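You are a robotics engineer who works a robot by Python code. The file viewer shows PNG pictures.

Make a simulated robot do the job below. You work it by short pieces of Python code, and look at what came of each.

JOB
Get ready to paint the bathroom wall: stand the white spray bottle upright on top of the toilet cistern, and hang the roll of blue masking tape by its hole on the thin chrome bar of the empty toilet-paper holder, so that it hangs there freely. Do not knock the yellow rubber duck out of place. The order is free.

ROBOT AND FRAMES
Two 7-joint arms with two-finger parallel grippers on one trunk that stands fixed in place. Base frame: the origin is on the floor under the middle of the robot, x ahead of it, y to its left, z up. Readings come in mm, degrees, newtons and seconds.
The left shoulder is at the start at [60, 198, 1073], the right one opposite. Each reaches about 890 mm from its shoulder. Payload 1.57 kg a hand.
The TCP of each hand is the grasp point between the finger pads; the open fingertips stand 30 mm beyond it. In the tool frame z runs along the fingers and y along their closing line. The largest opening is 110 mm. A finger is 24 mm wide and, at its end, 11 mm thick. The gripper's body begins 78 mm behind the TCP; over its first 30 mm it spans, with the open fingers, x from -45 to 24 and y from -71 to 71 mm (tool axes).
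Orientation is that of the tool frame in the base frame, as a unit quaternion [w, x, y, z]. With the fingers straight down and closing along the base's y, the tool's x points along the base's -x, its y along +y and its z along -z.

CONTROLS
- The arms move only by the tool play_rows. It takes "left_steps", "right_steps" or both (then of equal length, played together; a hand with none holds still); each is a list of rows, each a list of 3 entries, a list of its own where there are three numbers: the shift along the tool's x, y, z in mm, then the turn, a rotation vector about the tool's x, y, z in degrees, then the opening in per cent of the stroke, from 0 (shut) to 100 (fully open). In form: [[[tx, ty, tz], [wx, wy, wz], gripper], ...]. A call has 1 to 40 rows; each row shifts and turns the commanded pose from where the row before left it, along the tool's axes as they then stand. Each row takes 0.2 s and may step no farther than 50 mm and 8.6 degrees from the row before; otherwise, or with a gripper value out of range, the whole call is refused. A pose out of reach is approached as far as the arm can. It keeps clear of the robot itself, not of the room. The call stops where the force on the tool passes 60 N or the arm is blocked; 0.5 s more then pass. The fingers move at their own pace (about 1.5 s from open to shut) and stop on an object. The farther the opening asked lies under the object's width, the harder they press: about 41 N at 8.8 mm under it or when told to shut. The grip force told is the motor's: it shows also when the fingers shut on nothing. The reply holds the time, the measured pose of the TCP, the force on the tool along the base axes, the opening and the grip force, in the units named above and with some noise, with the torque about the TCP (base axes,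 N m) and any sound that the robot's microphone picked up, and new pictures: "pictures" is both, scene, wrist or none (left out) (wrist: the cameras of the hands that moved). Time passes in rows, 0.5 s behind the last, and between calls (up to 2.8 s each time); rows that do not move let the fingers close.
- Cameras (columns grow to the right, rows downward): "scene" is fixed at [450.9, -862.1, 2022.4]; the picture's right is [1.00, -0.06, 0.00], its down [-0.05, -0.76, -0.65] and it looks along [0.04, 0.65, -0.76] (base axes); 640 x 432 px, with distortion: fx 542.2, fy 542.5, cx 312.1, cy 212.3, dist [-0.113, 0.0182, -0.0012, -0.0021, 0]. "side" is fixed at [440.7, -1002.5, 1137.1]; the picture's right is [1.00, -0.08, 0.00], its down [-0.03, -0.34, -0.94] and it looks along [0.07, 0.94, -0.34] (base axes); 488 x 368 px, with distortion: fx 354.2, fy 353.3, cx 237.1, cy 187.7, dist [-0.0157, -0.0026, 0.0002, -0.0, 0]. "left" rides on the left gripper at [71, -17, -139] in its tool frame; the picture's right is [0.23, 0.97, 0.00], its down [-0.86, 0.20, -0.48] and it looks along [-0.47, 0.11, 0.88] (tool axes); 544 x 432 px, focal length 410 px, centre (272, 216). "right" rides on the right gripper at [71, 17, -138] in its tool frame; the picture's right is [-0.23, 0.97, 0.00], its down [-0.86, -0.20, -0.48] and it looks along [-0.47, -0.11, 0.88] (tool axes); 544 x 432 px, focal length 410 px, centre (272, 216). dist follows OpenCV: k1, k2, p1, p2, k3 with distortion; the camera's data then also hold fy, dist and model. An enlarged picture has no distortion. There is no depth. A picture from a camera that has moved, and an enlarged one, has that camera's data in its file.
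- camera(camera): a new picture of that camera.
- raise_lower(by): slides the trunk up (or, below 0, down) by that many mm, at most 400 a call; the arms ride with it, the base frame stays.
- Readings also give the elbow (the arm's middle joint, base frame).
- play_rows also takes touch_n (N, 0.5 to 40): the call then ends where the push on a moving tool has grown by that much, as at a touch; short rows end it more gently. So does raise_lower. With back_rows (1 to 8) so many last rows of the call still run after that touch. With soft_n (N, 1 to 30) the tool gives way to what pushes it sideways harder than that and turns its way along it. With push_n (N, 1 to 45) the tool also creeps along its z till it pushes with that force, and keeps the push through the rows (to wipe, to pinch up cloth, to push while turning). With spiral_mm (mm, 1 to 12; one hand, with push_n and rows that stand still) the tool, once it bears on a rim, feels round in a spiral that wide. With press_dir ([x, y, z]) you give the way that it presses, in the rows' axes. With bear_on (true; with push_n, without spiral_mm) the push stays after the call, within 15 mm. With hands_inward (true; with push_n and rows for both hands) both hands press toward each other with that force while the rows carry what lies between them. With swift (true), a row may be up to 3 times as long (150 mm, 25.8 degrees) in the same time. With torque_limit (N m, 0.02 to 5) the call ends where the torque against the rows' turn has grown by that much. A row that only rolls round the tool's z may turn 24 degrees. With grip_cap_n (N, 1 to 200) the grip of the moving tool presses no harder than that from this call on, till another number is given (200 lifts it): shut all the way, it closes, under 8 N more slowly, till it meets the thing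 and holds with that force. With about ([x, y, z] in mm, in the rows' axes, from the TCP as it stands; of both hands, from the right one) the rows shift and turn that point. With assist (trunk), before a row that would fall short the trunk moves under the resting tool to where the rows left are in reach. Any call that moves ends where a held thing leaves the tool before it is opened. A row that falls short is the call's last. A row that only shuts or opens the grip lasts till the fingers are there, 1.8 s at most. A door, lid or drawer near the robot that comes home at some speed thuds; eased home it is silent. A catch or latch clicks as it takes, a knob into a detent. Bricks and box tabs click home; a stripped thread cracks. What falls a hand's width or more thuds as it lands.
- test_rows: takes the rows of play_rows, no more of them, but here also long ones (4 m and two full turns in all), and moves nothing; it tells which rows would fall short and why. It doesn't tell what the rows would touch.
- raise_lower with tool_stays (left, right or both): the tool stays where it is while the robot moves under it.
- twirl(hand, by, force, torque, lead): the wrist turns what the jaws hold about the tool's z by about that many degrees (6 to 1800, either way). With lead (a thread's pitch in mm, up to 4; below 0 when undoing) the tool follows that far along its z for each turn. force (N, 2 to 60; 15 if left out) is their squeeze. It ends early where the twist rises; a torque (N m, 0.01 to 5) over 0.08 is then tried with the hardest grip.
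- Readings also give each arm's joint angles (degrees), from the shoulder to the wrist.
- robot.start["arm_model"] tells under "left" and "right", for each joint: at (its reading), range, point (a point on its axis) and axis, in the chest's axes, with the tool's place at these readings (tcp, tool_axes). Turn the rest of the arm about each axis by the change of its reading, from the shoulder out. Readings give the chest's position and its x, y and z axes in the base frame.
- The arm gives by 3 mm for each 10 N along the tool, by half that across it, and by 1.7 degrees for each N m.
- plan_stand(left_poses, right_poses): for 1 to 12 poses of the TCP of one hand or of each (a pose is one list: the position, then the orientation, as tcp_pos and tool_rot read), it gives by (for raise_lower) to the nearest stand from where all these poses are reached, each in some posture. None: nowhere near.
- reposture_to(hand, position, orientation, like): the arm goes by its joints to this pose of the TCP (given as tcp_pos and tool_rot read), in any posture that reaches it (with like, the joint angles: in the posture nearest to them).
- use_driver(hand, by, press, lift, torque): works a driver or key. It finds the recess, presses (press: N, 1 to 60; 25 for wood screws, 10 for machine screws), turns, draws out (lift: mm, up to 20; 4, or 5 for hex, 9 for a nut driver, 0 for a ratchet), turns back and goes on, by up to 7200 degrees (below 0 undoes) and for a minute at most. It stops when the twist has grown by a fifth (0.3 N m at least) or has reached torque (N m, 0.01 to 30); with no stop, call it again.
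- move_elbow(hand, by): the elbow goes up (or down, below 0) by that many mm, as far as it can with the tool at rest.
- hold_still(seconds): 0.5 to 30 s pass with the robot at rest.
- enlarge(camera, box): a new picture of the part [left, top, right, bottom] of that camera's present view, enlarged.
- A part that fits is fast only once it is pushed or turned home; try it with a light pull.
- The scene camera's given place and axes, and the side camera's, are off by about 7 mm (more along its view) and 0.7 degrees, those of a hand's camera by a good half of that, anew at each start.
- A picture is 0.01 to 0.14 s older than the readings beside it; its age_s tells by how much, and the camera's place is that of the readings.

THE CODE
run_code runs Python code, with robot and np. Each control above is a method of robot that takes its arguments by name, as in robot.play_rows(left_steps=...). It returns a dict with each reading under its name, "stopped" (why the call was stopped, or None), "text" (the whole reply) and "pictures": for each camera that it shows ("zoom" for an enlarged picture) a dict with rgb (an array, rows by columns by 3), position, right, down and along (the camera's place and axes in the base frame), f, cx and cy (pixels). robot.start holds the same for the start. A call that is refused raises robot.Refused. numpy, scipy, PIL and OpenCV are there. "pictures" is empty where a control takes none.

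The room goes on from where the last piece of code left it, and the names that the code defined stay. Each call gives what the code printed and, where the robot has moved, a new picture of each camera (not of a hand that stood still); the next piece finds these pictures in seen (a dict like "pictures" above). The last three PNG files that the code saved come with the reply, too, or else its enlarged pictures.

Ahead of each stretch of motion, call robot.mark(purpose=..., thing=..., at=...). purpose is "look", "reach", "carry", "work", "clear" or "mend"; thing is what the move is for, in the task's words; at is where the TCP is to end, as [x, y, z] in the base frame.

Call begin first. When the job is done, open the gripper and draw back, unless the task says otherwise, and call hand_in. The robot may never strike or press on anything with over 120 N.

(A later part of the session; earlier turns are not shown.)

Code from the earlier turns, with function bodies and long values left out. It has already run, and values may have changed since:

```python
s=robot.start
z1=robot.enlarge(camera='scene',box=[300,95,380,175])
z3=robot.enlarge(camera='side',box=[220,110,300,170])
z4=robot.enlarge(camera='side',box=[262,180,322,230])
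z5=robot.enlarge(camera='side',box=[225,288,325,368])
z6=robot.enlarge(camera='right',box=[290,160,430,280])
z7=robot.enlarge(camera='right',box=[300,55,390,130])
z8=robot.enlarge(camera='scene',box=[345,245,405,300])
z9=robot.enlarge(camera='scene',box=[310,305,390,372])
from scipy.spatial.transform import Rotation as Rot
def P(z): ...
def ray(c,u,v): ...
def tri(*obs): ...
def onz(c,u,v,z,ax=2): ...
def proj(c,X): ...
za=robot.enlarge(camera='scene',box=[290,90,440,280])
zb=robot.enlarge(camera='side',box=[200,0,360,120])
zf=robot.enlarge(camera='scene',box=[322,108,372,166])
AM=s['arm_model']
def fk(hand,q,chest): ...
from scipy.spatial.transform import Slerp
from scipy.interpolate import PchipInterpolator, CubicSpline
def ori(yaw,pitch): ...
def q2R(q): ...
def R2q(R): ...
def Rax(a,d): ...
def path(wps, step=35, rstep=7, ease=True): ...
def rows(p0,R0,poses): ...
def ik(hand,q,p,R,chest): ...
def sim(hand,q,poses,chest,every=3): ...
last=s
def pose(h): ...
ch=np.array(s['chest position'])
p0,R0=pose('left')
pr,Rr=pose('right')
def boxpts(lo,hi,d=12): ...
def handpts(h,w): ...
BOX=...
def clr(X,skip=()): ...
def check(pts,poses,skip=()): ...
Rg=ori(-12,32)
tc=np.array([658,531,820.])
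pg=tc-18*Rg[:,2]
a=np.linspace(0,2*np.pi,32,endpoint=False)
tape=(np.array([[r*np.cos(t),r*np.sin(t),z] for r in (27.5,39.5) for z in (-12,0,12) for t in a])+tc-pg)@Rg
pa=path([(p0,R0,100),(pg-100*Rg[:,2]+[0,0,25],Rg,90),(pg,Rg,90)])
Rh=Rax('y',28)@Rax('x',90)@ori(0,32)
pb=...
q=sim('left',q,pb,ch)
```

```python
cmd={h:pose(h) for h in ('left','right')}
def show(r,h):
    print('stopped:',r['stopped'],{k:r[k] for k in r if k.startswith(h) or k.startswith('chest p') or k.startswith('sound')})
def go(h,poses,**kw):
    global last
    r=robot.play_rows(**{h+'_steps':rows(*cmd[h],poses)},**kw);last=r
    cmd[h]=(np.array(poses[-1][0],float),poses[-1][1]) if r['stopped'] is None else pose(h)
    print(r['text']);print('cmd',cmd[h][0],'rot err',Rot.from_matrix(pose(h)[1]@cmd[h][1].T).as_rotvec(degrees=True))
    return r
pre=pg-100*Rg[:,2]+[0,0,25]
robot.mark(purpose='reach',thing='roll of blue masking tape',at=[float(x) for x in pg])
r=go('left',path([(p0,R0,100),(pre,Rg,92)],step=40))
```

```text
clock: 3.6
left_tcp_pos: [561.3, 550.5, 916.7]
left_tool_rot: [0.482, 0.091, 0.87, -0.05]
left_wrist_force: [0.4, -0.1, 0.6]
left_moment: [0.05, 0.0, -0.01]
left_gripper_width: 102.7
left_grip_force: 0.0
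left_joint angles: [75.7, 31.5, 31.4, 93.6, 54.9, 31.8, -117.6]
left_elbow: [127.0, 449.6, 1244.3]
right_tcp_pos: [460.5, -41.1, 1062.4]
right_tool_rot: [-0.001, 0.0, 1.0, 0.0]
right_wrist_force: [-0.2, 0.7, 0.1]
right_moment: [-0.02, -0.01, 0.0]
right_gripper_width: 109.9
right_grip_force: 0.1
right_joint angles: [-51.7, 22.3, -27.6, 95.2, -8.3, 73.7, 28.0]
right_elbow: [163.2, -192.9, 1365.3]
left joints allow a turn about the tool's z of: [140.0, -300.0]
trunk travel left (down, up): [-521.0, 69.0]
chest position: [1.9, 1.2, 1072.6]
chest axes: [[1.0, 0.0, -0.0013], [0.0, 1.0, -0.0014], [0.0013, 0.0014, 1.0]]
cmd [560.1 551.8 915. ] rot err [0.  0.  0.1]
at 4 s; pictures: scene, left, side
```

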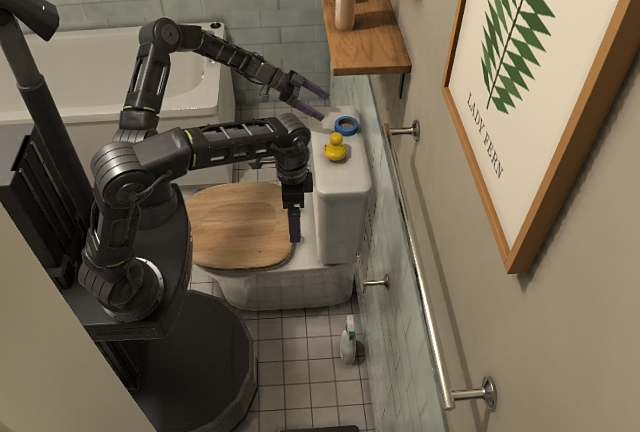

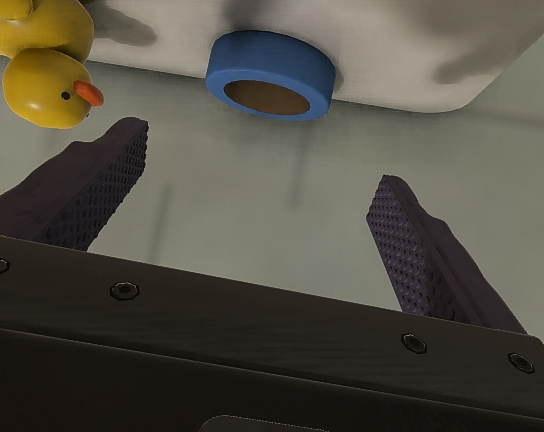

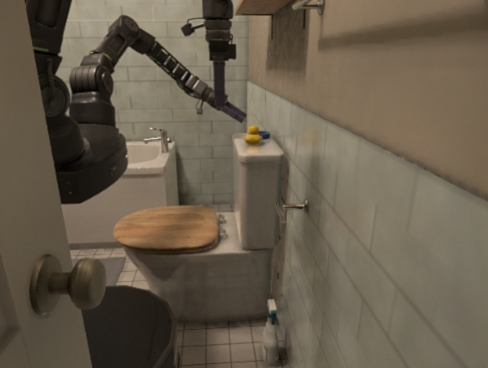

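```python
L1=seen['left']
zl=robot.enlarge(camera='left',box=[190,10,350,137])
zs=robot.enlarge(camera='side',box=[205,90,285,150])
zt=robot.enlarge(camera='scene',box=[285,75,375,165])
print('tape',tri((L1,268,98),(zf,316,116),(z3,256,139)))
print('beak',onz(L1,104,101,614,0),'head',tri((L1,47,88),(z1,298,240),(z3,205,125)))
p,R=pose('left');w=last['left_gripper_width']
for sy in(-1,1):
    for sx in (-12,12):
        X=p+R@[sx,sy*w/2,30];print(sy,sx,X,proj(L1,X),proj(zs,X),proj(zt,X))
```

```text
tape (array([660.5, 524.7, 835.6]), array([0.9, 5.6, 5.5]))
beak [614.  443.8 868.9] head (array([611.5, 413.6, 867.8]), array([1.3, 3.7, 4. ]))
-1 -12 [581.8 493.7 910.9] [153.2 183.1] [235.5 160.7] [298.8 185.9]
-1 12 [569.4 496.3 890.6] [158.6 131.8] [217.1 189.9] [279.4 208. ]
1 -12 [603.  594.2 911. ] [371.7 228.6] [251.5 139.5] [317.6  91.5]
1 12 [590.6 596.8 890.7] [390.2 183.4] [234.1 167.1] [298.8 113.6]
at 4 s; pictures: 046_zoom.png, 047_zoom.png, 048_zoom.png
```

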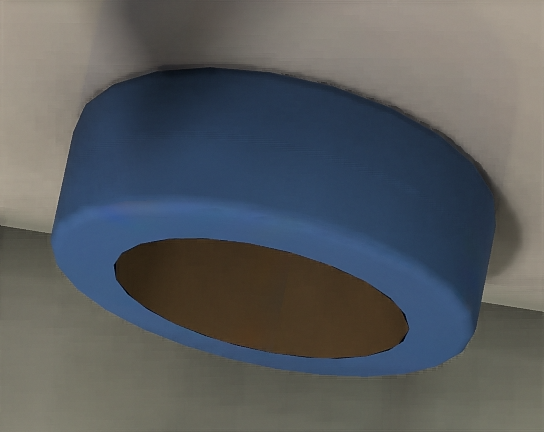

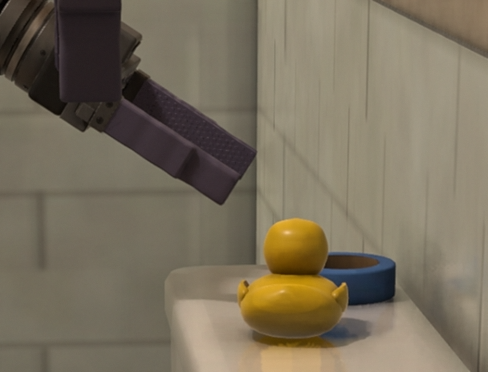

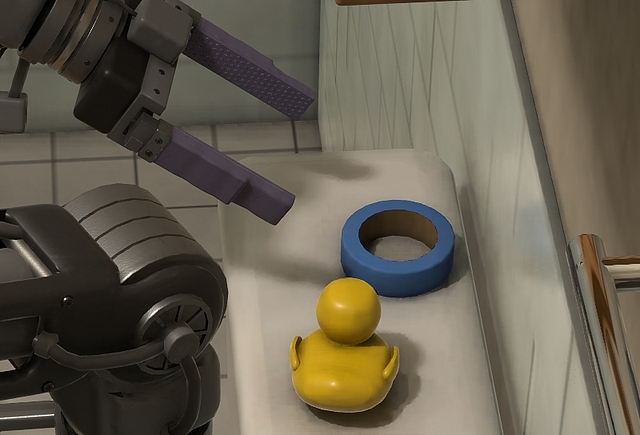

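```python
from scipy.optimize import least_squares
CAMS=['scene','side','left','right']
def adj(c,d):
    c=dict(P(c));B=np.column_stack([c['right'],c['down'],c['along']])
    c['position']=np.array(c['position'])+B@d[:3];B=B@Rot.from_rotvec(np.radians(d[3:])).as_matrix()
    c['right'],c['down'],c['along']=B.T;return c
known=[];feat={}
def K(cam,c,uv,X,sig=2):known.append((cam,c,np.array(uv,float),np.array(X,float),sig))
def F(name,cam,c,uv,sig=2):feat.setdefault(name,[]).append((cam,c,np.array(uv,float),sig))
T=lambda v:p+R@np.array(v,float)
K('side',zs,(240,176),T([-12,-w/2-11,30]));K('side',zs,(221,205),T([12,-w/2-11,30]));K('side',zs,(257,151),T([-12,w/2+5,30]))
K('scene',zt,(295,196),T([-12,-w/2,30]));K('scene',zt,(275,225),T([12,-w/2-11,30]));K('scene',zt,(315,99),T([-12,w/2,30]));K('scene',zt,(298,120),T([12,w/2,30]))
K('left',L1,(148,122),T([12,-w/2,30]),3);K('left',L1,(385,176),T([12,w/2,30]),3);K('left',L1,(366,219),T([-12,w/2,30]),3);K('left',L1,(144,170),T([-12,-w/2,30]),4)
R0c=s['pictures']['right'];Tr=lambda v:np.array(s['right_tcp_pos'])+q2R(s['right_tool_rot'])@np.array(v,float)
K('right',R0c,(146,194),Tr([12,-55,30]),3);K('right',R0c,(163,236),Tr([-12,-55,30]),3);K('right',R0c,(395,138),Tr([12,55,30]),3);K('right',R0c,(399,185),Tr([-12,55,30]),4)
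K('side',zb,(46,328),Tr([12,-66,30]));K('side',zb,(76,328),Tr([-12,-66,30]))
K('scene',za,(149,349),Tr([12,-66,30]));K('scene',za,(172,348),Tr([-12,-66,30]))
for n,o in {'postend':[(z4,183,199),(z8,229,303),(z6,103,201)],'flange':[(z4,356,196),(z8,421,294),(z6,136,355)],'bend':[(z4,185,308),(z8,229,370),(z6,102,145)],'tip':[(z4,129,162),(z8,188,55)],'nozzle':[(z5,240,125),(z9,331,201),(z7,172,333)],'headf':[(z5,237,99),(z9,328,165),(z7,217,331)],'headb':[(z5,225,53),(z9,318,64),(z7,390,294)]}.items():
    for cam,(c,u,v) in zip(['side','scene','right'],o):F(n,cam,c,(u,v),6 if n in('flange','bend','headb') else 3)
F('tape','left',zl,(261,298),4);F('tape','scene',zf,(316,116),2);F('tape','side',z3,(256,139),2)
F('duckhead','left',L1,(47,88),2);F('duckhead','scene',z1,(298,240));F('duckhead','side',z3,(205,125))
def bundle():
    global D,PT
    names=list(feat);x0=np.r_[np.zeros(24),np.concatenate([tri(*[(c,*uv) for _,c,uv,_ in feat[n]])[0] for n in names])]
    pri=np.r_[[5,5,8,.5,.5,.5]*2,[3,3,4,.3,.3,.3]*2]
    def res(x):
        d=dict(zip(CAMS,x[:24].reshape(4,6)));r=[x[:24]/pri]
        for cam,c,uv,X,sg in known:r.append((proj(adj(c,d[cam]),X)-uv)/sg)
        for n,X in zip(names,x[24:].reshape(-1,3)):
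            for cam,c,uv,sg in feat[n]:r.append((proj(adj(c,d[cam]),X)-uv)/sg)
        return np.concatenate(r)
    o=least_squares(res,x0);D=dict(zip(CAMS,o.x[:24].reshape(4,6)));PT=dict(zip(names,o.x[24:].reshape(-1,3)))
    print('rms',np.sqrt(np.mean(o.fun**2)),'max',np.abs(o.fun).max());print(D)
    for n in names:print(n,PT[n])
bundle()
zla=adj(zl,D['left']);zt_=PT['tape'][2]
print([onz(zla,*uv,zt_) for uv in [(114,268),(409,328),(52,250),(475,335)]])
f0=onz(zla,275,215,zt_);print('front top',f0,'front bottom',onz(zla,300,79,PT['tape'][0]-39,0))
print('beak',onz(adj(L1,D['left']),104,101,614,0))
```

```text
rms 0.4431842865668479 max 1.8277465731087972
{'scene': array([ 0.4,  1.5, -4.7,  0.2, -0. ,  0.3]), 'side': array([-5. , -0.3, -1.6,  0.3, -0. ,  0.1]), 'left': array([ 2.9,  3.4,  2.4, -0.2,  0.1, -0. ]), 'right': array([-0.5, -3. ,  0.6, -0.1, -0. ,  0.1])}
postend [650.3 -29.8 721.3]
flange [721.3 -29.9 720.1]
bend [654.  -26.3 670.5]
tip [655.5 112.  680.1]
nozzle [650.5  45.8 257.6]
headf [650.4  62.3 269.5]
headb [653.3 131.6 261.5]
tape [658.3 527.8 841.4]
duckhead [610.6 418.7 872.4]
[array([654.6, 500.4, 841.4]), array([660.7, 555.4, 841.4]), array([650.6, 489.6, 841.4]), array([658.7, 567.6, 841.4])]
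front top [620.  533.5 841.4] front bottom [619.3 533.2 819.3]
beak [614.  449.4 873.1]
at 4 s; pictures: none, as the robot has not moved
```

```python
BOX['cist']=([540,243,400],[702,657,819]);BOX['duck']=([568,355,818],[645,452,895]);BOX['wall']=([722,-2000,0],[900,2000,2500])
BOX['bar']=([649,-33,664],[661,117,681]);BOX['post']=([644,-38,664],[730,-21,730])
tc=np.array([658.3,527.8,829.7]);u=np.array([np.cos(np.radians(-12)),np.sin(np.radians(-12)),0])
pg=tc-13*u;pg[2]=847.5
cmd['left']=pose('left')
robot.mark(purpose='reach',thing='roll of blue masking tape',at=[float(x) for x in pg])
pp=path([(*cmd['left'],90),(pg,Rg,88)],step=25)
print(check(handpts('left',100),pp))
r=go('left',pp)
L2=robot.camera(camera='left')['pictures']['left'];print('expected tape top centre',proj(adj(L2,D['left']),PT['tape']))
zs2=robot.enlarge(camera='side',box=[215,100,295,160]);zt2=robot.enlarge(camera='scene',box=[295,85,375,165])
```

```text
{'wall': (32, 6), 'cist': (2, 6), 'duck': (10, 6)}
clock: 5.6
left_tcp_pos: [642.5, 531.9, 848.1]
left_tool_rot: [0.483, 0.09, 0.869, -0.055]
left_wrist_force: [-2.4, 0.1, 3.4]
left_moment: [-0.22, -0.06, -0.09]
left_gripper_width: 99.0
left_grip_force: 0.0
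left_joint angles: [63.5, 48.2, 28.2, 78.5, 50.8, 25.7, -114.7]
left_elbow: [187.4, 463.4, 1170.3]
right_tcp_pos: [460.5, -41.3, 1062.4]
right_tool_rot: [-0.001, 0.0, 1.0, 0.0]
right_wrist_force: [-0.7, 0.4, -0.2]
right_moment: [0.02, 0.0, -0.03]
right_gripper_width: 109.9
right_grip_force: 0.0
right_joint angles: [-51.7, 22.3, -27.6, 95.2, -8.3, 73.7, 28.0]
right_elbow: [163.4, -190.7, 1364.7]
left joints allow a turn about the tool's z of: [130.0, -300.0]
trunk travel left (down, up): [-521.0, 69.0]
chest position: [1.7, 1.1, 1072.5]
chest axes: [[1.0, 0.0, -0.0012], [0.0, 1.0, -0.0013], [0.0012, 0.0013, 1.0]]
cmd [645.6 530.5 847.5] rot err [-0.5 -0.1 -0.1]
expected tape top centre [264.1 191.6]
at 6 s; pictures: scene, left, side, 051_zoom.png, 052_zoom.png
```

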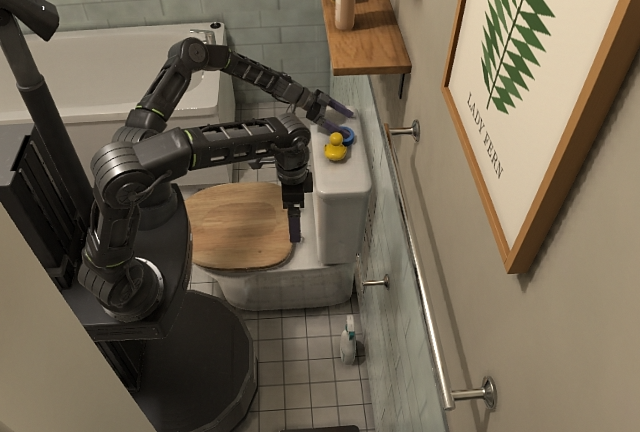

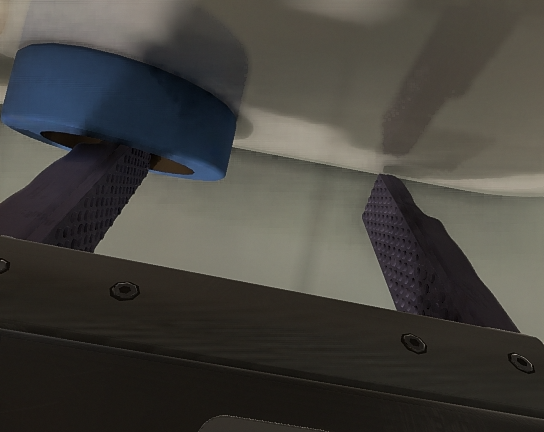

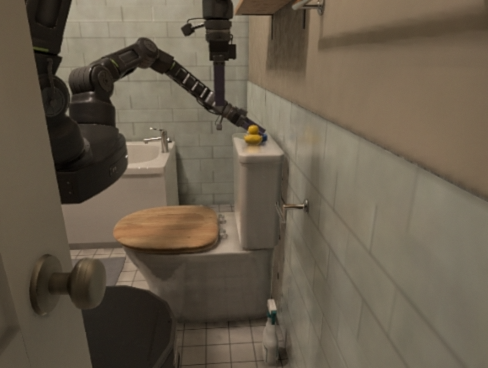

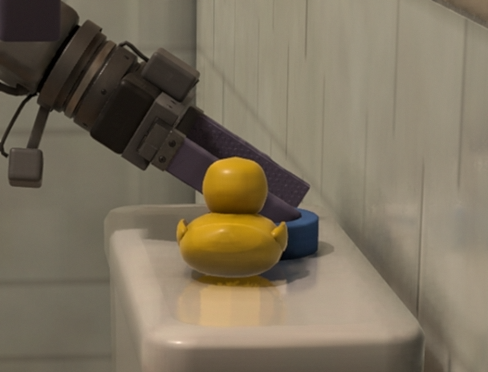

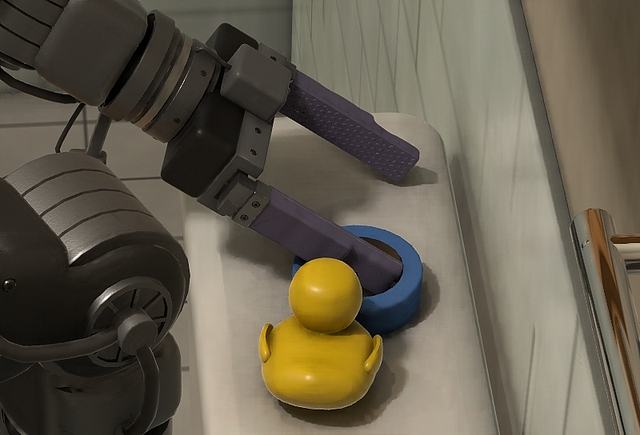

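```python
zl2=robot.enlarge(camera='left',box=[0,20,260,226])
zf2=robot.enlarge(camera='scene',box=[322,108,372,166])
z3b=robot.enlarge(camera='side',box=[220,110,300,170])
L2a=adj(L2,D['left'])
print('inner',[onz(L2a,*uv,841.4) for uv in [(40,133),(194,171)]],'outer',[onz(L2a,*uv,841.4) for uv in [(2,120),(226,175)]])
print('bottom front',onz(L2a,130,58,818))
print('duck head',tri((adj(zt2,D['scene']),325,295),(adj(zs2,D['side']),235,186))[0],PT['duckhead'])
```

```text
inner [array([617.5, 456.7, 841.4]), array([637.2, 503.8, 841.4])] outer [array([606.6, 451.8, 841.4]), array([631.8, 517.1, 841.4])]
bottom front [601.3 489.9 818. ]
duck head [610.2 416.9 873.1] [610.6 418.7 872.4]
at 6 s; pictures: 054_zoom.png, 055_zoom.png, 056_zoom.png
```

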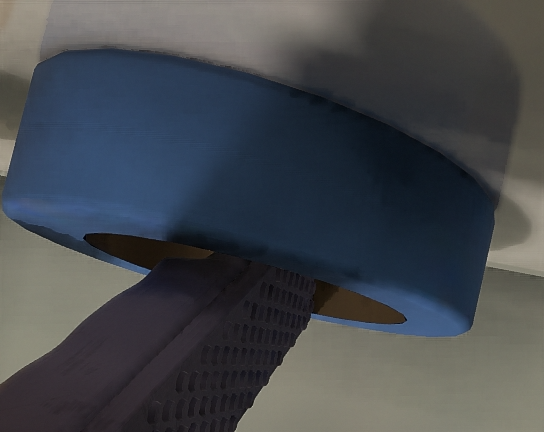

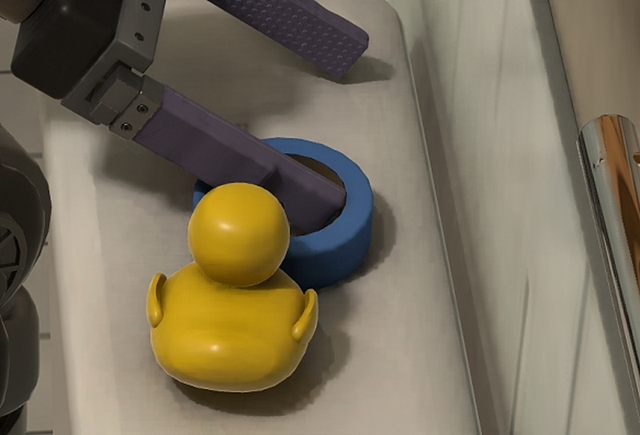

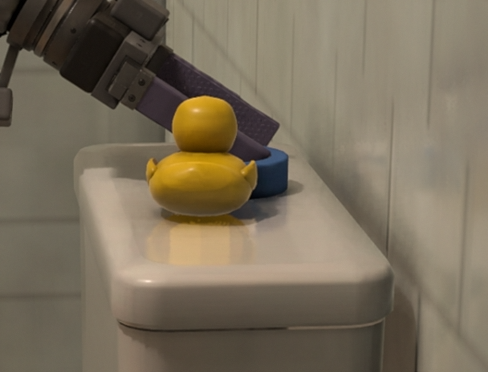

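```python
p,R=pose('left');cmd['left']=(pg.copy(),Rg)
e1=np.array([643,600,851.5]);e2=np.array([632,575,885.])
robot.mark(purpose='mend',thing='roll of blue masking tape',at=[float(x) for x in e2])
pp=[(np.array([643,533,851.]),Rg,88)]+path([(np.array([643,533,851.]),Rg,88),(e1,Rg,88)],step=9)+path([(e1,Rg,88),(np.array([641,594,862.]),Rg,88),(e2,Rg,88)],step=12)
r=go('left',pp)
zf3=robot.enlarge(camera='scene',box=[322,108,372,166])
```

```text
clock: 9.3
left_tcp_pos: [631.9, 574.3, 883.1]
left_tool_rot: [0.483, 0.092, 0.869, -0.051]
left_wrist_force: [0.3, -0.4, -0.5]
left_moment: [0.01, 0.03, 0.02]
left_gripper_width: 96.2
left_grip_force: 0.1
left_joint angles: [62.7, 45.0, 23.6, 72.9, 46.6, 33.5, -107.0]
left_elbow: [182.7, 461.9, 1184.7]
right_tcp_pos: [460.6, -41.1, 1062.5]
right_tool_rot: [-0.001, 0.0, 1.0, 0.0]
right_wrist_force: [-0.6, 0.1, 0.3]
right_moment: [0.02, -0.01, 0.02]
right_gripper_width: 109.9
right_grip_force: 0.1
right_joint angles: [-51.8, 22.3, -27.6, 95.3, -8.3, 73.7, 28.1]
right_elbow: [164.3, -192.5, 1366.1]
left joints allow a turn about the tool's z of: [120.0, -290.0]
trunk travel left (down, up): [-521.0, 69.0]
chest position: [0.9, 1.9, 1073.0]
chest axes: [[1.0, 0.0, -0.0015], [0.0, 1.0, -0.0014], [0.0015, 0.0014, 1.0]]
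cmd [632. 575. 885.] rot err [-0.  -0.1 -0.1]
at 9 s; pictures: scene, left, side, 058_zoom.png
```

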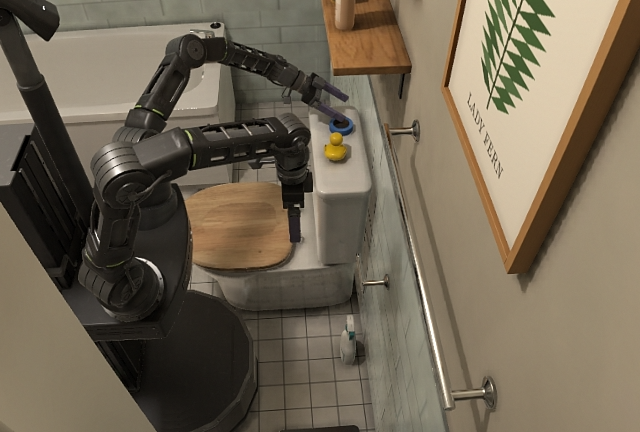

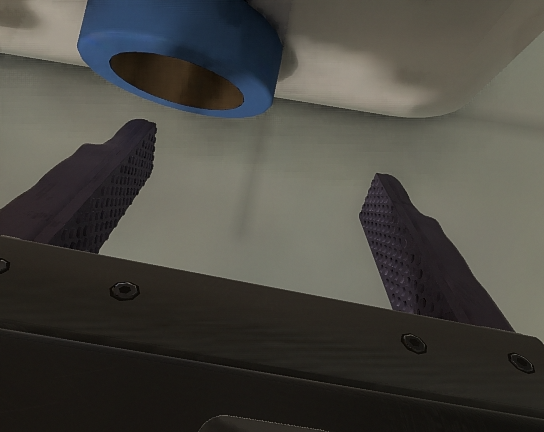

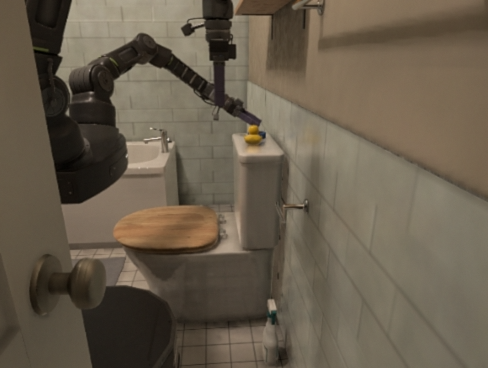

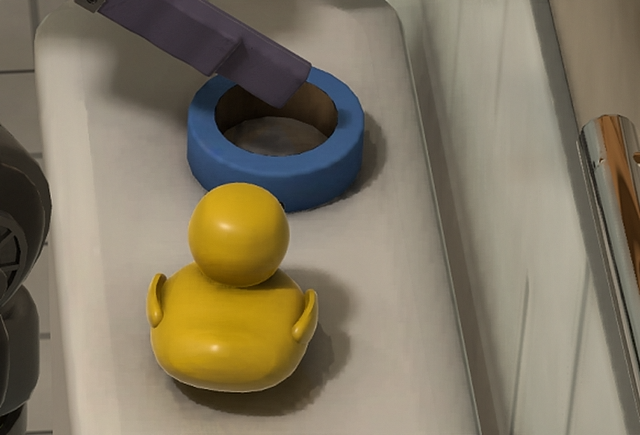

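```python
L3=seen['left'];L3a=adj(L3,D['left'])
print(onz(adj(zf3,D['scene']),276,116,841.4),(onz(L3a,109,63,841.4)+onz(L3a,244,100,841.4))/2, np.linalg.norm(onz(L3a,109,63,841.4)-onz(L3a,244,100,841.4)))
print(tri((L3a,177,84),(adj(zf3,D['scene']),276,116)))
```

```text
[639.4 529.7 841.4] [638.5 529.5 841.4] 55.165074837770064
(array([639.2, 528.6, 842.1]), array([0.1, 0.1]))
at 9 s; pictures: none, as the robot has not moved
```

```python
tc=np.array([639,529.3,830.]);pg=tc-12*u;pg[2]=848.5
robot.mark(purpose='reach',thing='roll of blue masking tape',at=[float(x) for x in pg])
pp=path([(*cmd['left'],88),(pg+[-3,1,30],Rg,88),(pg,Rg,88)],step=16)
print([x[0] for x in pp],check(handpts('left',97),pp))
r=go('left',pp)
L4=robot.camera(camera='left')['pictures']['left'];print('expected tape top centre',proj(adj(L4,D['left']),[639,529.3,841.5]))
```

```text
[array([629.8, 564.9, 884.8]), array([626.9, 549.6, 883.7]), array([624.8, 537. , 881.3]), array([624.3, 532.7, 877.7]), array([625. , 532. , 866.7]), array([626.3, 531.8, 854.9]), array([627.3, 531.8, 848.5])] {'wall': (48, 0), 'cist': (3, 6), 'duck': (13, 4)}
clock: 11.1
left_tcp_pos: [626.8, 530.9, 847.2]
left_tool_rot: [0.483, 0.092, 0.869, -0.051]
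left_wrist_force: [-0.5, 0.8, -0.5]
left_moment: [0.03, -0.01, -0.03]
left_gripper_width: 96.2
left_grip_force: 0.0
left_joint angles: [67.2, 46.5, 30.7, 82.8, 51.8, 24.8, -117.9]
left_elbow: [172.2, 466.9, 1178.0]
right_tcp_pos: [460.6, -41.1, 1062.4]
right_tool_rot: [-0.001, 0.0, 1.0, 0.0]
right_wrist_force: [0.6, -0.1, 0.2]
right_moment: [-0.01, 0.02, -0.01]
right_gripper_width: 109.9
right_grip_force: 0.0
right_joint angles: [-51.8, 22.2, -27.6, 95.3, -8.3, 73.7, 28.1]
right_elbow: [164.3, -192.5, 1366.1]
left joints allow a turn about the tool's z of: [130.0, -300.0]
trunk travel left (down, up): [-521.0, 69.0]
chest position: [1.0, 1.9, 1073.0]
chest axes: [[1.0, 0.0, -0.0015], [0.0, 1.0, -0.0014], [0.0015, 0.0014, 1.0]]
cmd [627.3 531.8 848.5] rot err [-0.  -0.1 -0.1]
expected tape top centre [269.6 194.6]
at 11 s; pictures: scene, left, side
```

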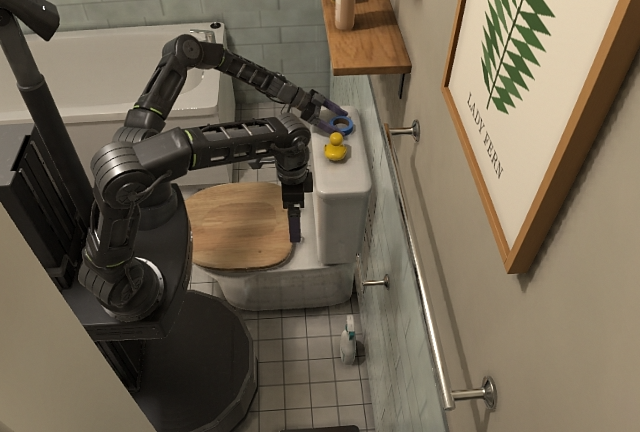

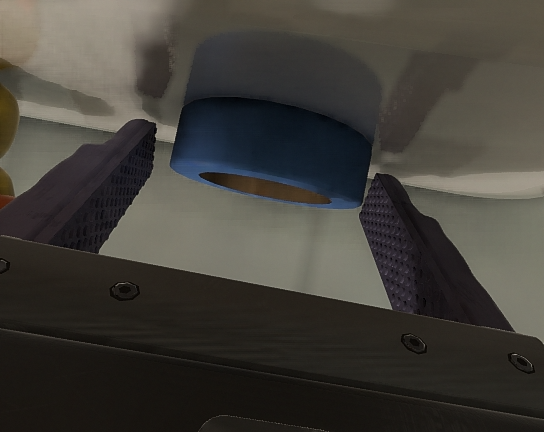

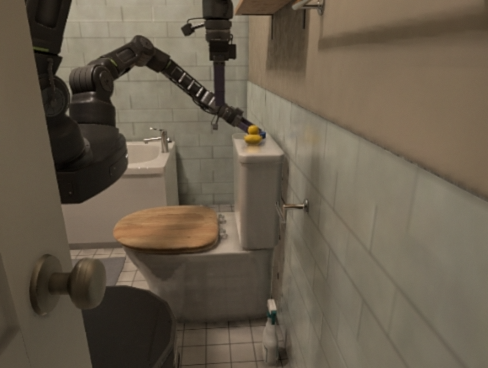

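```python
r=go('left',[(pg,Rg,0)],grip_cap_n=25)
zf4=robot.enlarge(camera='scene',box=[322,108,372,166])
```

```text
clock: 12.3
left_tcp_pos: [626.5, 531.1, 847.3]
left_tool_rot: [0.481, 0.092, 0.87, -0.053]
left_wrist_force: [-0.1, -0.6, 1.6]
left_mean force: [0.08, -0.06, 0.6]
left_moment: [0.04, -0.04, -0.03]
left_gripper_width: 77.9
left_grip_force: 23.1
left_joint angles: [67.1, 46.4, 30.5, 82.7, 51.7, 24.9, -117.6]
left_elbow: [171.8, 469.1, 1174.4]
right_tcp_pos: [460.6, -41.2, 1062.4]
right_tool_rot: [-0.001, 0.0, 1.0, 0.0]
right_wrist_force: [1.3, 0.5, 0.0]
right_mean force: [-0.17, 0.05, -0.11]
right_moment: [0.01, -0.01, 0.0]
right_gripper_width: 109.9
right_grip_force: 0.1
right_joint angles: [-51.7, 22.3, -27.6, 95.3, -8.3, 73.7, 28.1]
right_elbow: [164.3, -192.5, 1366.1]
left joints allow a turn about the tool's z of: [130.0, -300.0]
trunk travel left (down, up): [-521.0, 69.0]
chest position: [0.9, 1.9, 1073.0]
chest axes: [[1.0, 0.0, -0.0015], [0.0, 1.0, -0.0013], [0.0015, 0.0013, 1.0]]
cmd [627.3 531.8 848.5] rot err [-0.2  0.1 -0.2]
at 12 s; pictures: scene, left, side, 064_zoom.png
```

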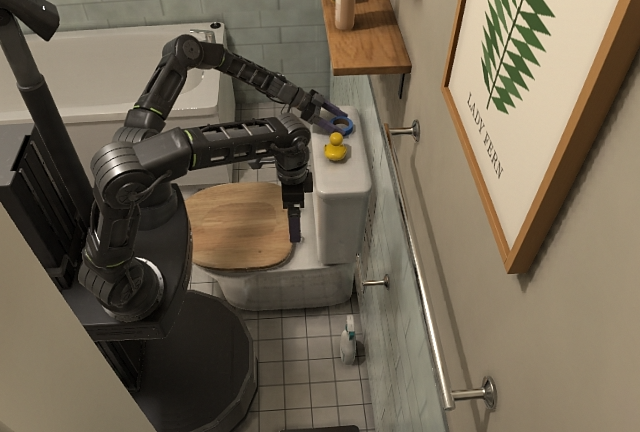

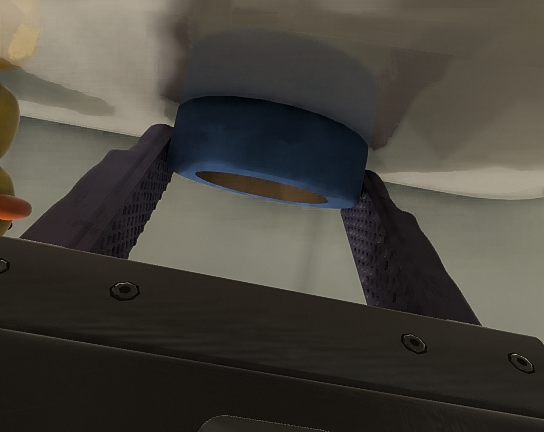

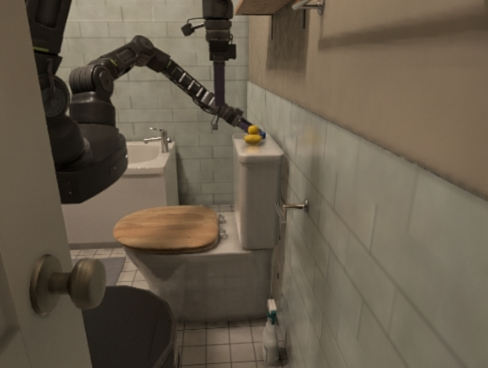

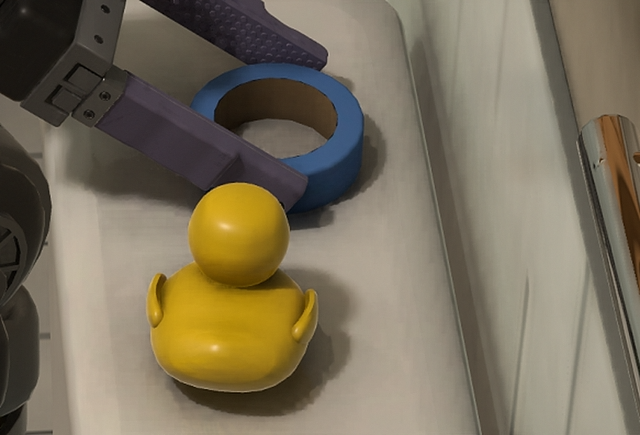

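```python
Lg=seen['left']
p,R=pose('left');tc=np.array([638.7,528.4,830.]);tc_t=R.T@(tc-p);ax_t=R.T@np.array([0,0,1.]);print(tc_t,ax_t)
tape=(np.array([[r*np.cos(t),r*np.sin(t),z] for r in (27.5,39.5) for z in (-12,0,12) for t in a])+tc-p)@R
Rh=Rax('y',28)@Rax('x',90)@ori(0,32)
def th(c,R=Rh):return np.array(c,float)-R@tc_t
pb=path([(pg,Rg,0),(np.array([612,536,890]),Rg,0),(np.array([535,505,940]),ori(-14,42),0),(np.array([475,400,935]),Rax('x',12)@ori(-15,50),0),(np.array([468,235,835]),Rax('y',35)@Rax('x',50)@ori(-10,25),0),(np.array([530,155,735]),Rax('y',33)@Rax('x',82)@ori(0,27),0),(th([655,155,675]),Rh,0)],step=36)
q=sim('left',last['left_joint angles'],pb,ch)
print(len(pb),check(handpts('left',79),pb[2:]),check(tape,pb[3:]))
ext=[(th([655,55,672]),Rh,0),(th([655,55,649]),Rh,0)]
print(robot.test_rows(left_steps=rows(pg,Rg,pb+ext))['text'])
print(Rh@ax_t)
```

```text
[ 8.   0.  19.8] [-0.8 -0.  -0.5]
0 [622.6 534.7 867. ] q [  66.9   43.9   29.7   83.2   51.3   26.  -115.5] e0.0 elb [ 169.7  464.  1189.5] wr [421.  577.5 995.7]
3 [551.9 515.3 935.9] q [  67.    22.9   24.5   98.3   46.1   31.1 -103.9] e0.1 elb [ 132.8  415.2 1282.4] wr [ 369.9  558.9 1091. ]
6 [484.9 435.3 937.4] q [  66.     4.3   27.1  123.4   48.2   17.8 -106.6] e0.1 elb [  97.7  343.3 1344.5] wr [ 326.1  450.  1120.9]
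9 [470.9 336.4 912.2] q [  58.8    1.8   38.7  138.    83.5   -8.2 -142.3] e0.2 elb [  99.2  322.5 1354.5] wr [ 331.5  319.2 1110.4]
12 [468.1 246.1 845. ] q [  42.4   25.5   42.2  141.    63.1  -45.2 -128.5] e0.0 elb [ 192.5  371.8 1293.5] wr [ 343.2  197.4 1047.7]
15 [488.  186.1 783.2] q [  20.7   52.3   29.4  133.9   48.8  -75.4 -123.2] e0.1 elb [ 312.6  325.8 1201. ] wr [339.4  98.  954.2]
18 [541.4 151.1 725.9] q [  -1.8   70.6   10.4  114.3   47.   -81.  -122.1] e0.3 elb [ 362.4  206.7 1143.8] wr [366.6  38.6 851.8]
21 [630.1 138.  685.5] q [  -4.8   85.3    7.    86.5   47.6  -77.3 -132.8] e0.0 elb [ 369.   165.9 1074. ] wr [448.8  10.9 785.7]
22 [643.9 137.7 680.9] q [  -5.    87.5    6.5   81.9   47.7  -76.3 -134.7] e0.0 elb [ 368.3  161.2 1063.2] wr [462.    9.  777.6]
23 {'wall': (25, 20), 'cist': (16, 12), 'duck': (20, 1), 'bar': (30, 20), 'post': (77, 20)} {'wall': (28, 19), 'cist': (22, 11), 'duck': (20, 1), 'bar': (26, 18)}
every row is in reach
[-0. -1. -0.]
at 12 s; pictures: scene, side
```

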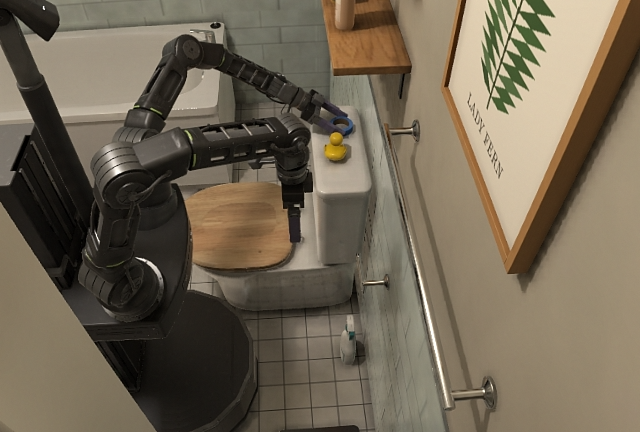

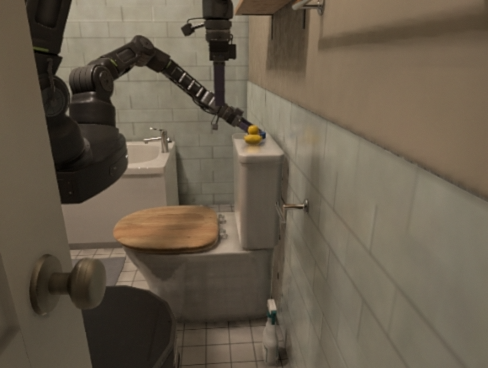

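```python
pb=path([(pg,Rg,0),(np.array([614,538,895]),Rg,0),(np.array([540,505,955]),ori(-14,42),0),(np.array([480,390,950]),Rax('x',10)@ori(-18,54),0),(np.array([472,218,850]),Rax('y',38)@Rax('x',48)@ori(-12,25),0),(np.array([530,148,738]),Rax('y',35)@Rax('x',82)@ori(0,25),0),(th([655,155,675]),Rh,0)],step=36)
q=sim('left',last['left_joint angles'],pb,ch,2)
print(len(pb),check(handpts('left',79),pb[2:]),check(tape,pb[3:]))
print(robot.test_rows(left_steps=rows(pg,Rg,pb+ext))['text'])
rr=rows(pg,Rg,pb);print(max(np.linalg.norm(x[0]) for x in rr),max(np.linalg.norm(x[1]) for x in rr))
```

```text
0 [623.9 535.6 867.1] q [  66.5   44.1   29.4   82.7   51.1   26.2 -115.1] e0.0 elb [ 171.   463.8 1188.9] wr [422.3 578.4 995.9]
2 [592.5 532.6 922.8] q [  65.7   31.6   25.7   89.6   47.8   30.  -106.3] e0.1 elb [ 152.6  437.8 1247. ] wr [ 399.3  575.9 1063.7]
4 [537.  502.4 955. ] q [ 64.6  17.2  22.2 101.7  42.5  32.3 -98.6] e0.0 elb [ 125.4  394.1 1304.5] wr [ 363.2  544.9 1119.4]
6 [496.2 442.6 953.1] q [ 60.    5.3  21.8 117.5  35.3  23.7 -92.6] e0.2 elb [ 102.6  345.8 1342.5] wr [ 343.1  467.4 1140.2]
8 [478.7 374.1 947.6] q [ 53.5  -1.1  26.6 128.2   3.6  15.5 -59.2] e0.1 elb [  88.9  314.5 1359.1] wr [ 345.8  379.3 1151. ]
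10 [474.5 305.3 918.1] q [ 46.    2.7  33.1 135.2 -64.   16.    7.6] e0.2 elb [ 105.3  320.  1354.7] wr [ 353.7  292.2 1128.6]
12 [472.3 243.  873.4] q [ 32.2  15.6  32.5 137.5 -95.9  32.5  38.6] e0.2 elb [ 165.6  337.5 1329.4] wr [ 361.4  209.2 1087.1]
14 [474.3 201.9 831.9] q [  22.3   31.    30.8  137.  -111.    50.6   49.8] e0.2 elb [ 238.6  333.  1288.2] wr [ 356.8  142.8 1036.4]
16 [492.6 170.8 788.2] q [  11.9   48.5   24.   132.1 -124.6   68.    56.6] e0.1 elb [ 310.5  294.9 1229. ] wr [350.   87.4 966.5]
18 [522.5 150.5 746.4] q [   4.1   63.8   16.7  121.9 -133.    78.7   55.8] e0.0 elb [ 352.   244.2 1168.6] wr [355.5  51.2 892.5]
20 [568.3 141.7 711.7] q [  -0.5   75.2   11.8  106.5 -134.5   81.    52.5] e0.3 elb [ 367.2  203.8 1118.8] wr [391.2  27.4 832.7]
22 [630.  137.9 685.8] q [  -2.7   85.4    9.2   86.8 -134.3   78.5   45.7] e0.0 elb [ 369.8  175.2 1070.5] wr [448.7  11.4 786.8]
23 [643.9 137.7 680.9] q [  -3.1   87.7    8.7   81.9 -134.2   77.6   44. ] e0.0 elb [ 369.   169.3 1059. ] wr [462.    8.9 777.6]
24 {'wall': (25, 21), 'cist': (21, 13), 'duck': (26, 0), 'bar': (30, 21), 'post': (77, 21)} {'wall': (28, 20), 'cist': (28, 10), 'duck': (24, 2), 'bar': (25, 18)}
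every row is in reach
40.879101096820136 6.91641348098655
at 12 s; pictures: scene, side
```

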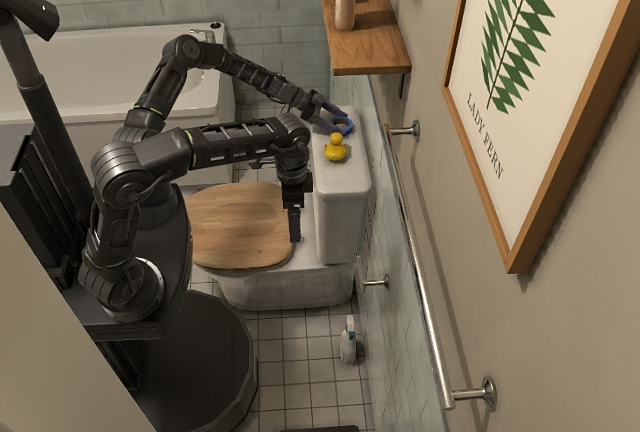

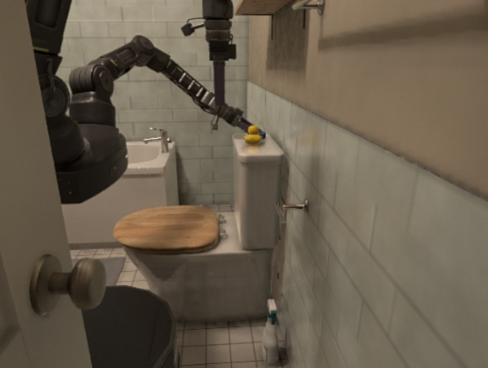

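```python
def jcost(h,q,poses,chest):
    q=np.array(q,float);mx=0;tot=0;em=0
    for p_,R_,g in poses:
        q1,e=ik(h,q,p_,R_,chest);mx=max(mx,np.abs(q1-q).max());tot+=np.abs(q1-q).sum();em=max(em,e);q=q1
    return round(mx,1),round(tot),round(em,1),q
var={}
for yw,pt,y2 in [(-15,50,-10),(-10,50,-8),(-22,50,-12),(-15,53,-10),(-12,47,-6),(-20,46,-10)]:
    pb_=path([(pg,Rg,0),(np.array([614,538,895]),Rg,0),(np.array([540,505,950]),ori(-14,42),0),(np.array([480,390,942]),Rax('x',12)@ori(yw,pt),0),(np.array([470,218,842]),Rax('y',36)@Rax('x',50)@ori(y2,25),0),(np.array([530,148,735]),Rax('y',34)@Rax('x',82)@ori(0,26),0),(th([655,155,675]),Rh,0)],step=36)
    var[(yw,pt,y2)]=pb_
    print((yw,pt,y2),jcost('left',last['left_joint angles'],pb_,ch),check(np.vstack([tape,handpts('left',79)]),pb_[3:]))
```

```text
(-15, 50, -10) (np.float64(48.2), 921, np.float64(159.9), array([ 129. ,  -84. ,  145.3,   87.3,   82.6,  -44. , -115.2])) {'wall': (25, 20), 'cist': (23, 12), 'duck': (20, 2), 'bar': (26, 19), 'post': (77, 20)}
(-10, 50, -8) (np.float64(38.1), 756, np.float64(159.9), array([ 129. ,  -84. ,  145.3,   87.3,   82.6,  -44. , -115.2])) {'wall': (25, 20), 'cist': (23, 12), 'duck': (20, 2), 'bar': (26, 19), 'post': (77, 20)}
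(-22, 50, -12) (np.float64(63.9), 869, np.float64(0.3), array([  -7.4,   87.3,    3.8,   81.9, -130. ,   74.6,   46.7])) {'wall': (25, 20), 'cist': (22, 11), 'duck': (20, 2), 'bar': (26, 19), 'post': (77, 20)}
(-15, 53, -10) (np.float64(48.6), 890, np.float64(0.3), array([  -4.1,   87.6,    7.6,   81.9, -133.2,   76.9,   44.6])) {'wall': (25, 20), 'cist': (23, 12), 'duck': (20, 2), 'bar': (26, 19), 'post': (77, 20)}
(-12, 47, -6) (np.float64(19.9), 700, np.float64(0.3), array([  -4.1,   87.6,    7.5,   81.9,   46.8,  -76.9, -135.3])) {'wall': (25, 20), 'cist': (23, 12), 'duck': (20, 2), 'bar': (26, 19), 'post': (77, 20)}
(-20, 46, -10) (np.float64(47.6), 773, np.float64(0.3), array([  -4.1,   87.6,    7.5,   81.9,   46.8,  -76.9, -135.3])) {'wall': (25, 20), 'cist': (23, 12), 'duck': (20, 2), 'bar': (26, 19), 'post': (77, 20)}
at 12 s; pictures: none, as the robot has not moved
```

```python
import time
def jtraj(h,q,poses,chest):
    Q=[np.array(q,float)];em=0
    for p_,R_,g in poses:
        q1,e=ik(h,Q[-1],p_,R_,chest);Q.append(q1);em=max(em,e)
        if e>5:break
    return np.array(Q),em
allp=np.vstack([tape,handpts('left',79)])
def mk(v):
    return path([(pg,Rg,0),(np.array([616,538,897]),Rg,0),(np.array([v[0],500,v[1]]),ori(-12,v[2]),0),(np.array([v[3],385,v[4]]),Rax('x',12)@ori(v[5],v[6]),0),(np.array([v[7],v[8],v[9]]),Rax('y',v[10])@Rax('x',50)@ori(v[11],25),0),(np.array([540,146,735]),Rax('y',34)@Rax('x',82)@ori(0,26),0),(th([655,155,675]),Rh,0)],step=36)
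def ev(v):
    pb_=mk(v);c=check(allp,pb_[2:]);cm=min(c['cist'][0],c['duck'][0])
    if cm<18:return 1e3,cm
    Q,em=jtraj('left',last['left_joint angles'],pb_,ch)
    st=np.abs(np.diff(Q,axis=0)).max()
    return st+3*max(0,27-cm)+3*max(0,12-Q[:,1].min())+3*max(0,Q[:,3].max()-138)+em*10,(st,cm,Q[:,1].min(),Q[:,3].max())
v=np.array([560,952,36,515,945,-10,40,490,205,855,30,-6.]);best=ev(v);print(best);t0=time.time();rng=np.random.default_rng(0)
while time.time()-t0<35:
    v2=v+rng.normal(size=12)*[6,4,2,7,5,2,2,7,7,7,2,2];e=ev(v2)
    if e[0]<best[0]:v,best=v2,e
print(v,best);pb=mk(v);sim('left',last['left_joint angles'],pb,ch,2)
print(robot.test_rows(left_steps=rows(pg,Rg,pb+ext))['text'])
```

```text
(1000.0, 14)
[572.3 947.2  33.1 483.9 945.1 -10.6  32.4 486.7 180.3 837.9  14.8  -7.9] (np.float64(115.76863195447257), (np.float64(18.57158520280376), 20, np.float64(3.3285651143461266), np.float64(136.8553698833001)))
0 [624.6 536.3 867.3] q [  66.3   44.1   29.3   82.5   51.    26.3 -114.9] e0.0 elb [ 171.7  463.6 1188.6] wr [423.  579.1 996.1]
2 [599.8 527.5 925.8] q [  68.6   32.8   30.    90.8   52.    28.1 -111.3] e0.0 elb [ 147.6  443.7 1241.3] wr [ 399.2  570.  1056.2]
4 [553.  481.5 947.1] q [  79.3   21.2   39.6  108.8   64.6   23.7 -124.3] e0.3 elb [ 108.4  415.8 1288.7] wr [ 353.5  517.7 1081.1]
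6 [499.  424.2 946.1] q [  97.7   10.1   56.6  129.1   97.9   22.4 -159.7] e0.0 elb [  80.3  373.  1328.4] wr [ 298.   444.2 1081.3]
8 [483.9 362.2 942.3] q [  76.1    0.5   41.5  141.8  132.    24.9 -172. ] e64.1 elb [  90.7  325.2 1354.3] wr [ 284.2  366.  1081.5]
10 [484.3 287.7 915.9] q [ -62.9   46.1  -85.2  147.   147.2   46.8 -172. ] e26.2 elb [ 194.2   98.5 1334.6] wr [ 303.2  270.  1065.8]
12 [485.4 217.8 874.7] q [ -77.3   77.   -73.4  147.   164.    43.6 -157. ] e25.0 elb [ 160.5  -51.7 1227.4] wr [ 306.7  170.7 1020.8]
14 [487.  177.9 833.8] q [ -90.1   98.5  -64.9  143.6  164.    32.8 -140. ] e0.2 elb [  92.5 -106.8 1119.8] wr [299.8 116.6 976. ]
16 [500.6 160.4 792.1] q [ -91.1  104.8  -60.   134.2  161.8   21.8 -142.7] e0.0 elb [  86.4 -110.7 1083.4] wr [320.5  80.3 934.1]
18 [527.9 149.  749.4] q [ -87.1  110.4  -57.9  121.6  156.7   10.9 -146.4] e0.0 elb [ 105.6 -107.9 1051.3] wr [353.4  50.2 886.7]
20 [569.7 141.8 713.1] q [ -80.3  117.2  -58.7  106.3  154.8   -0.7 -147.6] e0.0 elb [ 135.6  -96.7 1012.8] wr [392.9  26.8 833.8]
22 [630.1 138.1 686.1] q [ -65.3  118.   -60.3   86.8  133.4  -15.6 -133.5] e3.2 elb [ 199.3  -69.4 1000. ] wr [449.8  10.1 789.2]
23 [643.9 137.7 680.9] q [ -61.2  118.   -60.2   81.9  130.9  -19.3 -133.8] e0.3 elb [215.  -59.6 996.4] wr [462.1   8.8 777.8]
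left hand would fall short: row 11, 12, 13, 14, 15, 16, 17 (row 11: joint 4 at its end (1 is at the shoulder); short by 41.0 mm and 6.0 degrees; another posture of the arm reaches the last pose; with assist the robot looks for a place from which the rows are in reach)
at 12 s; pictures: scene, side
```

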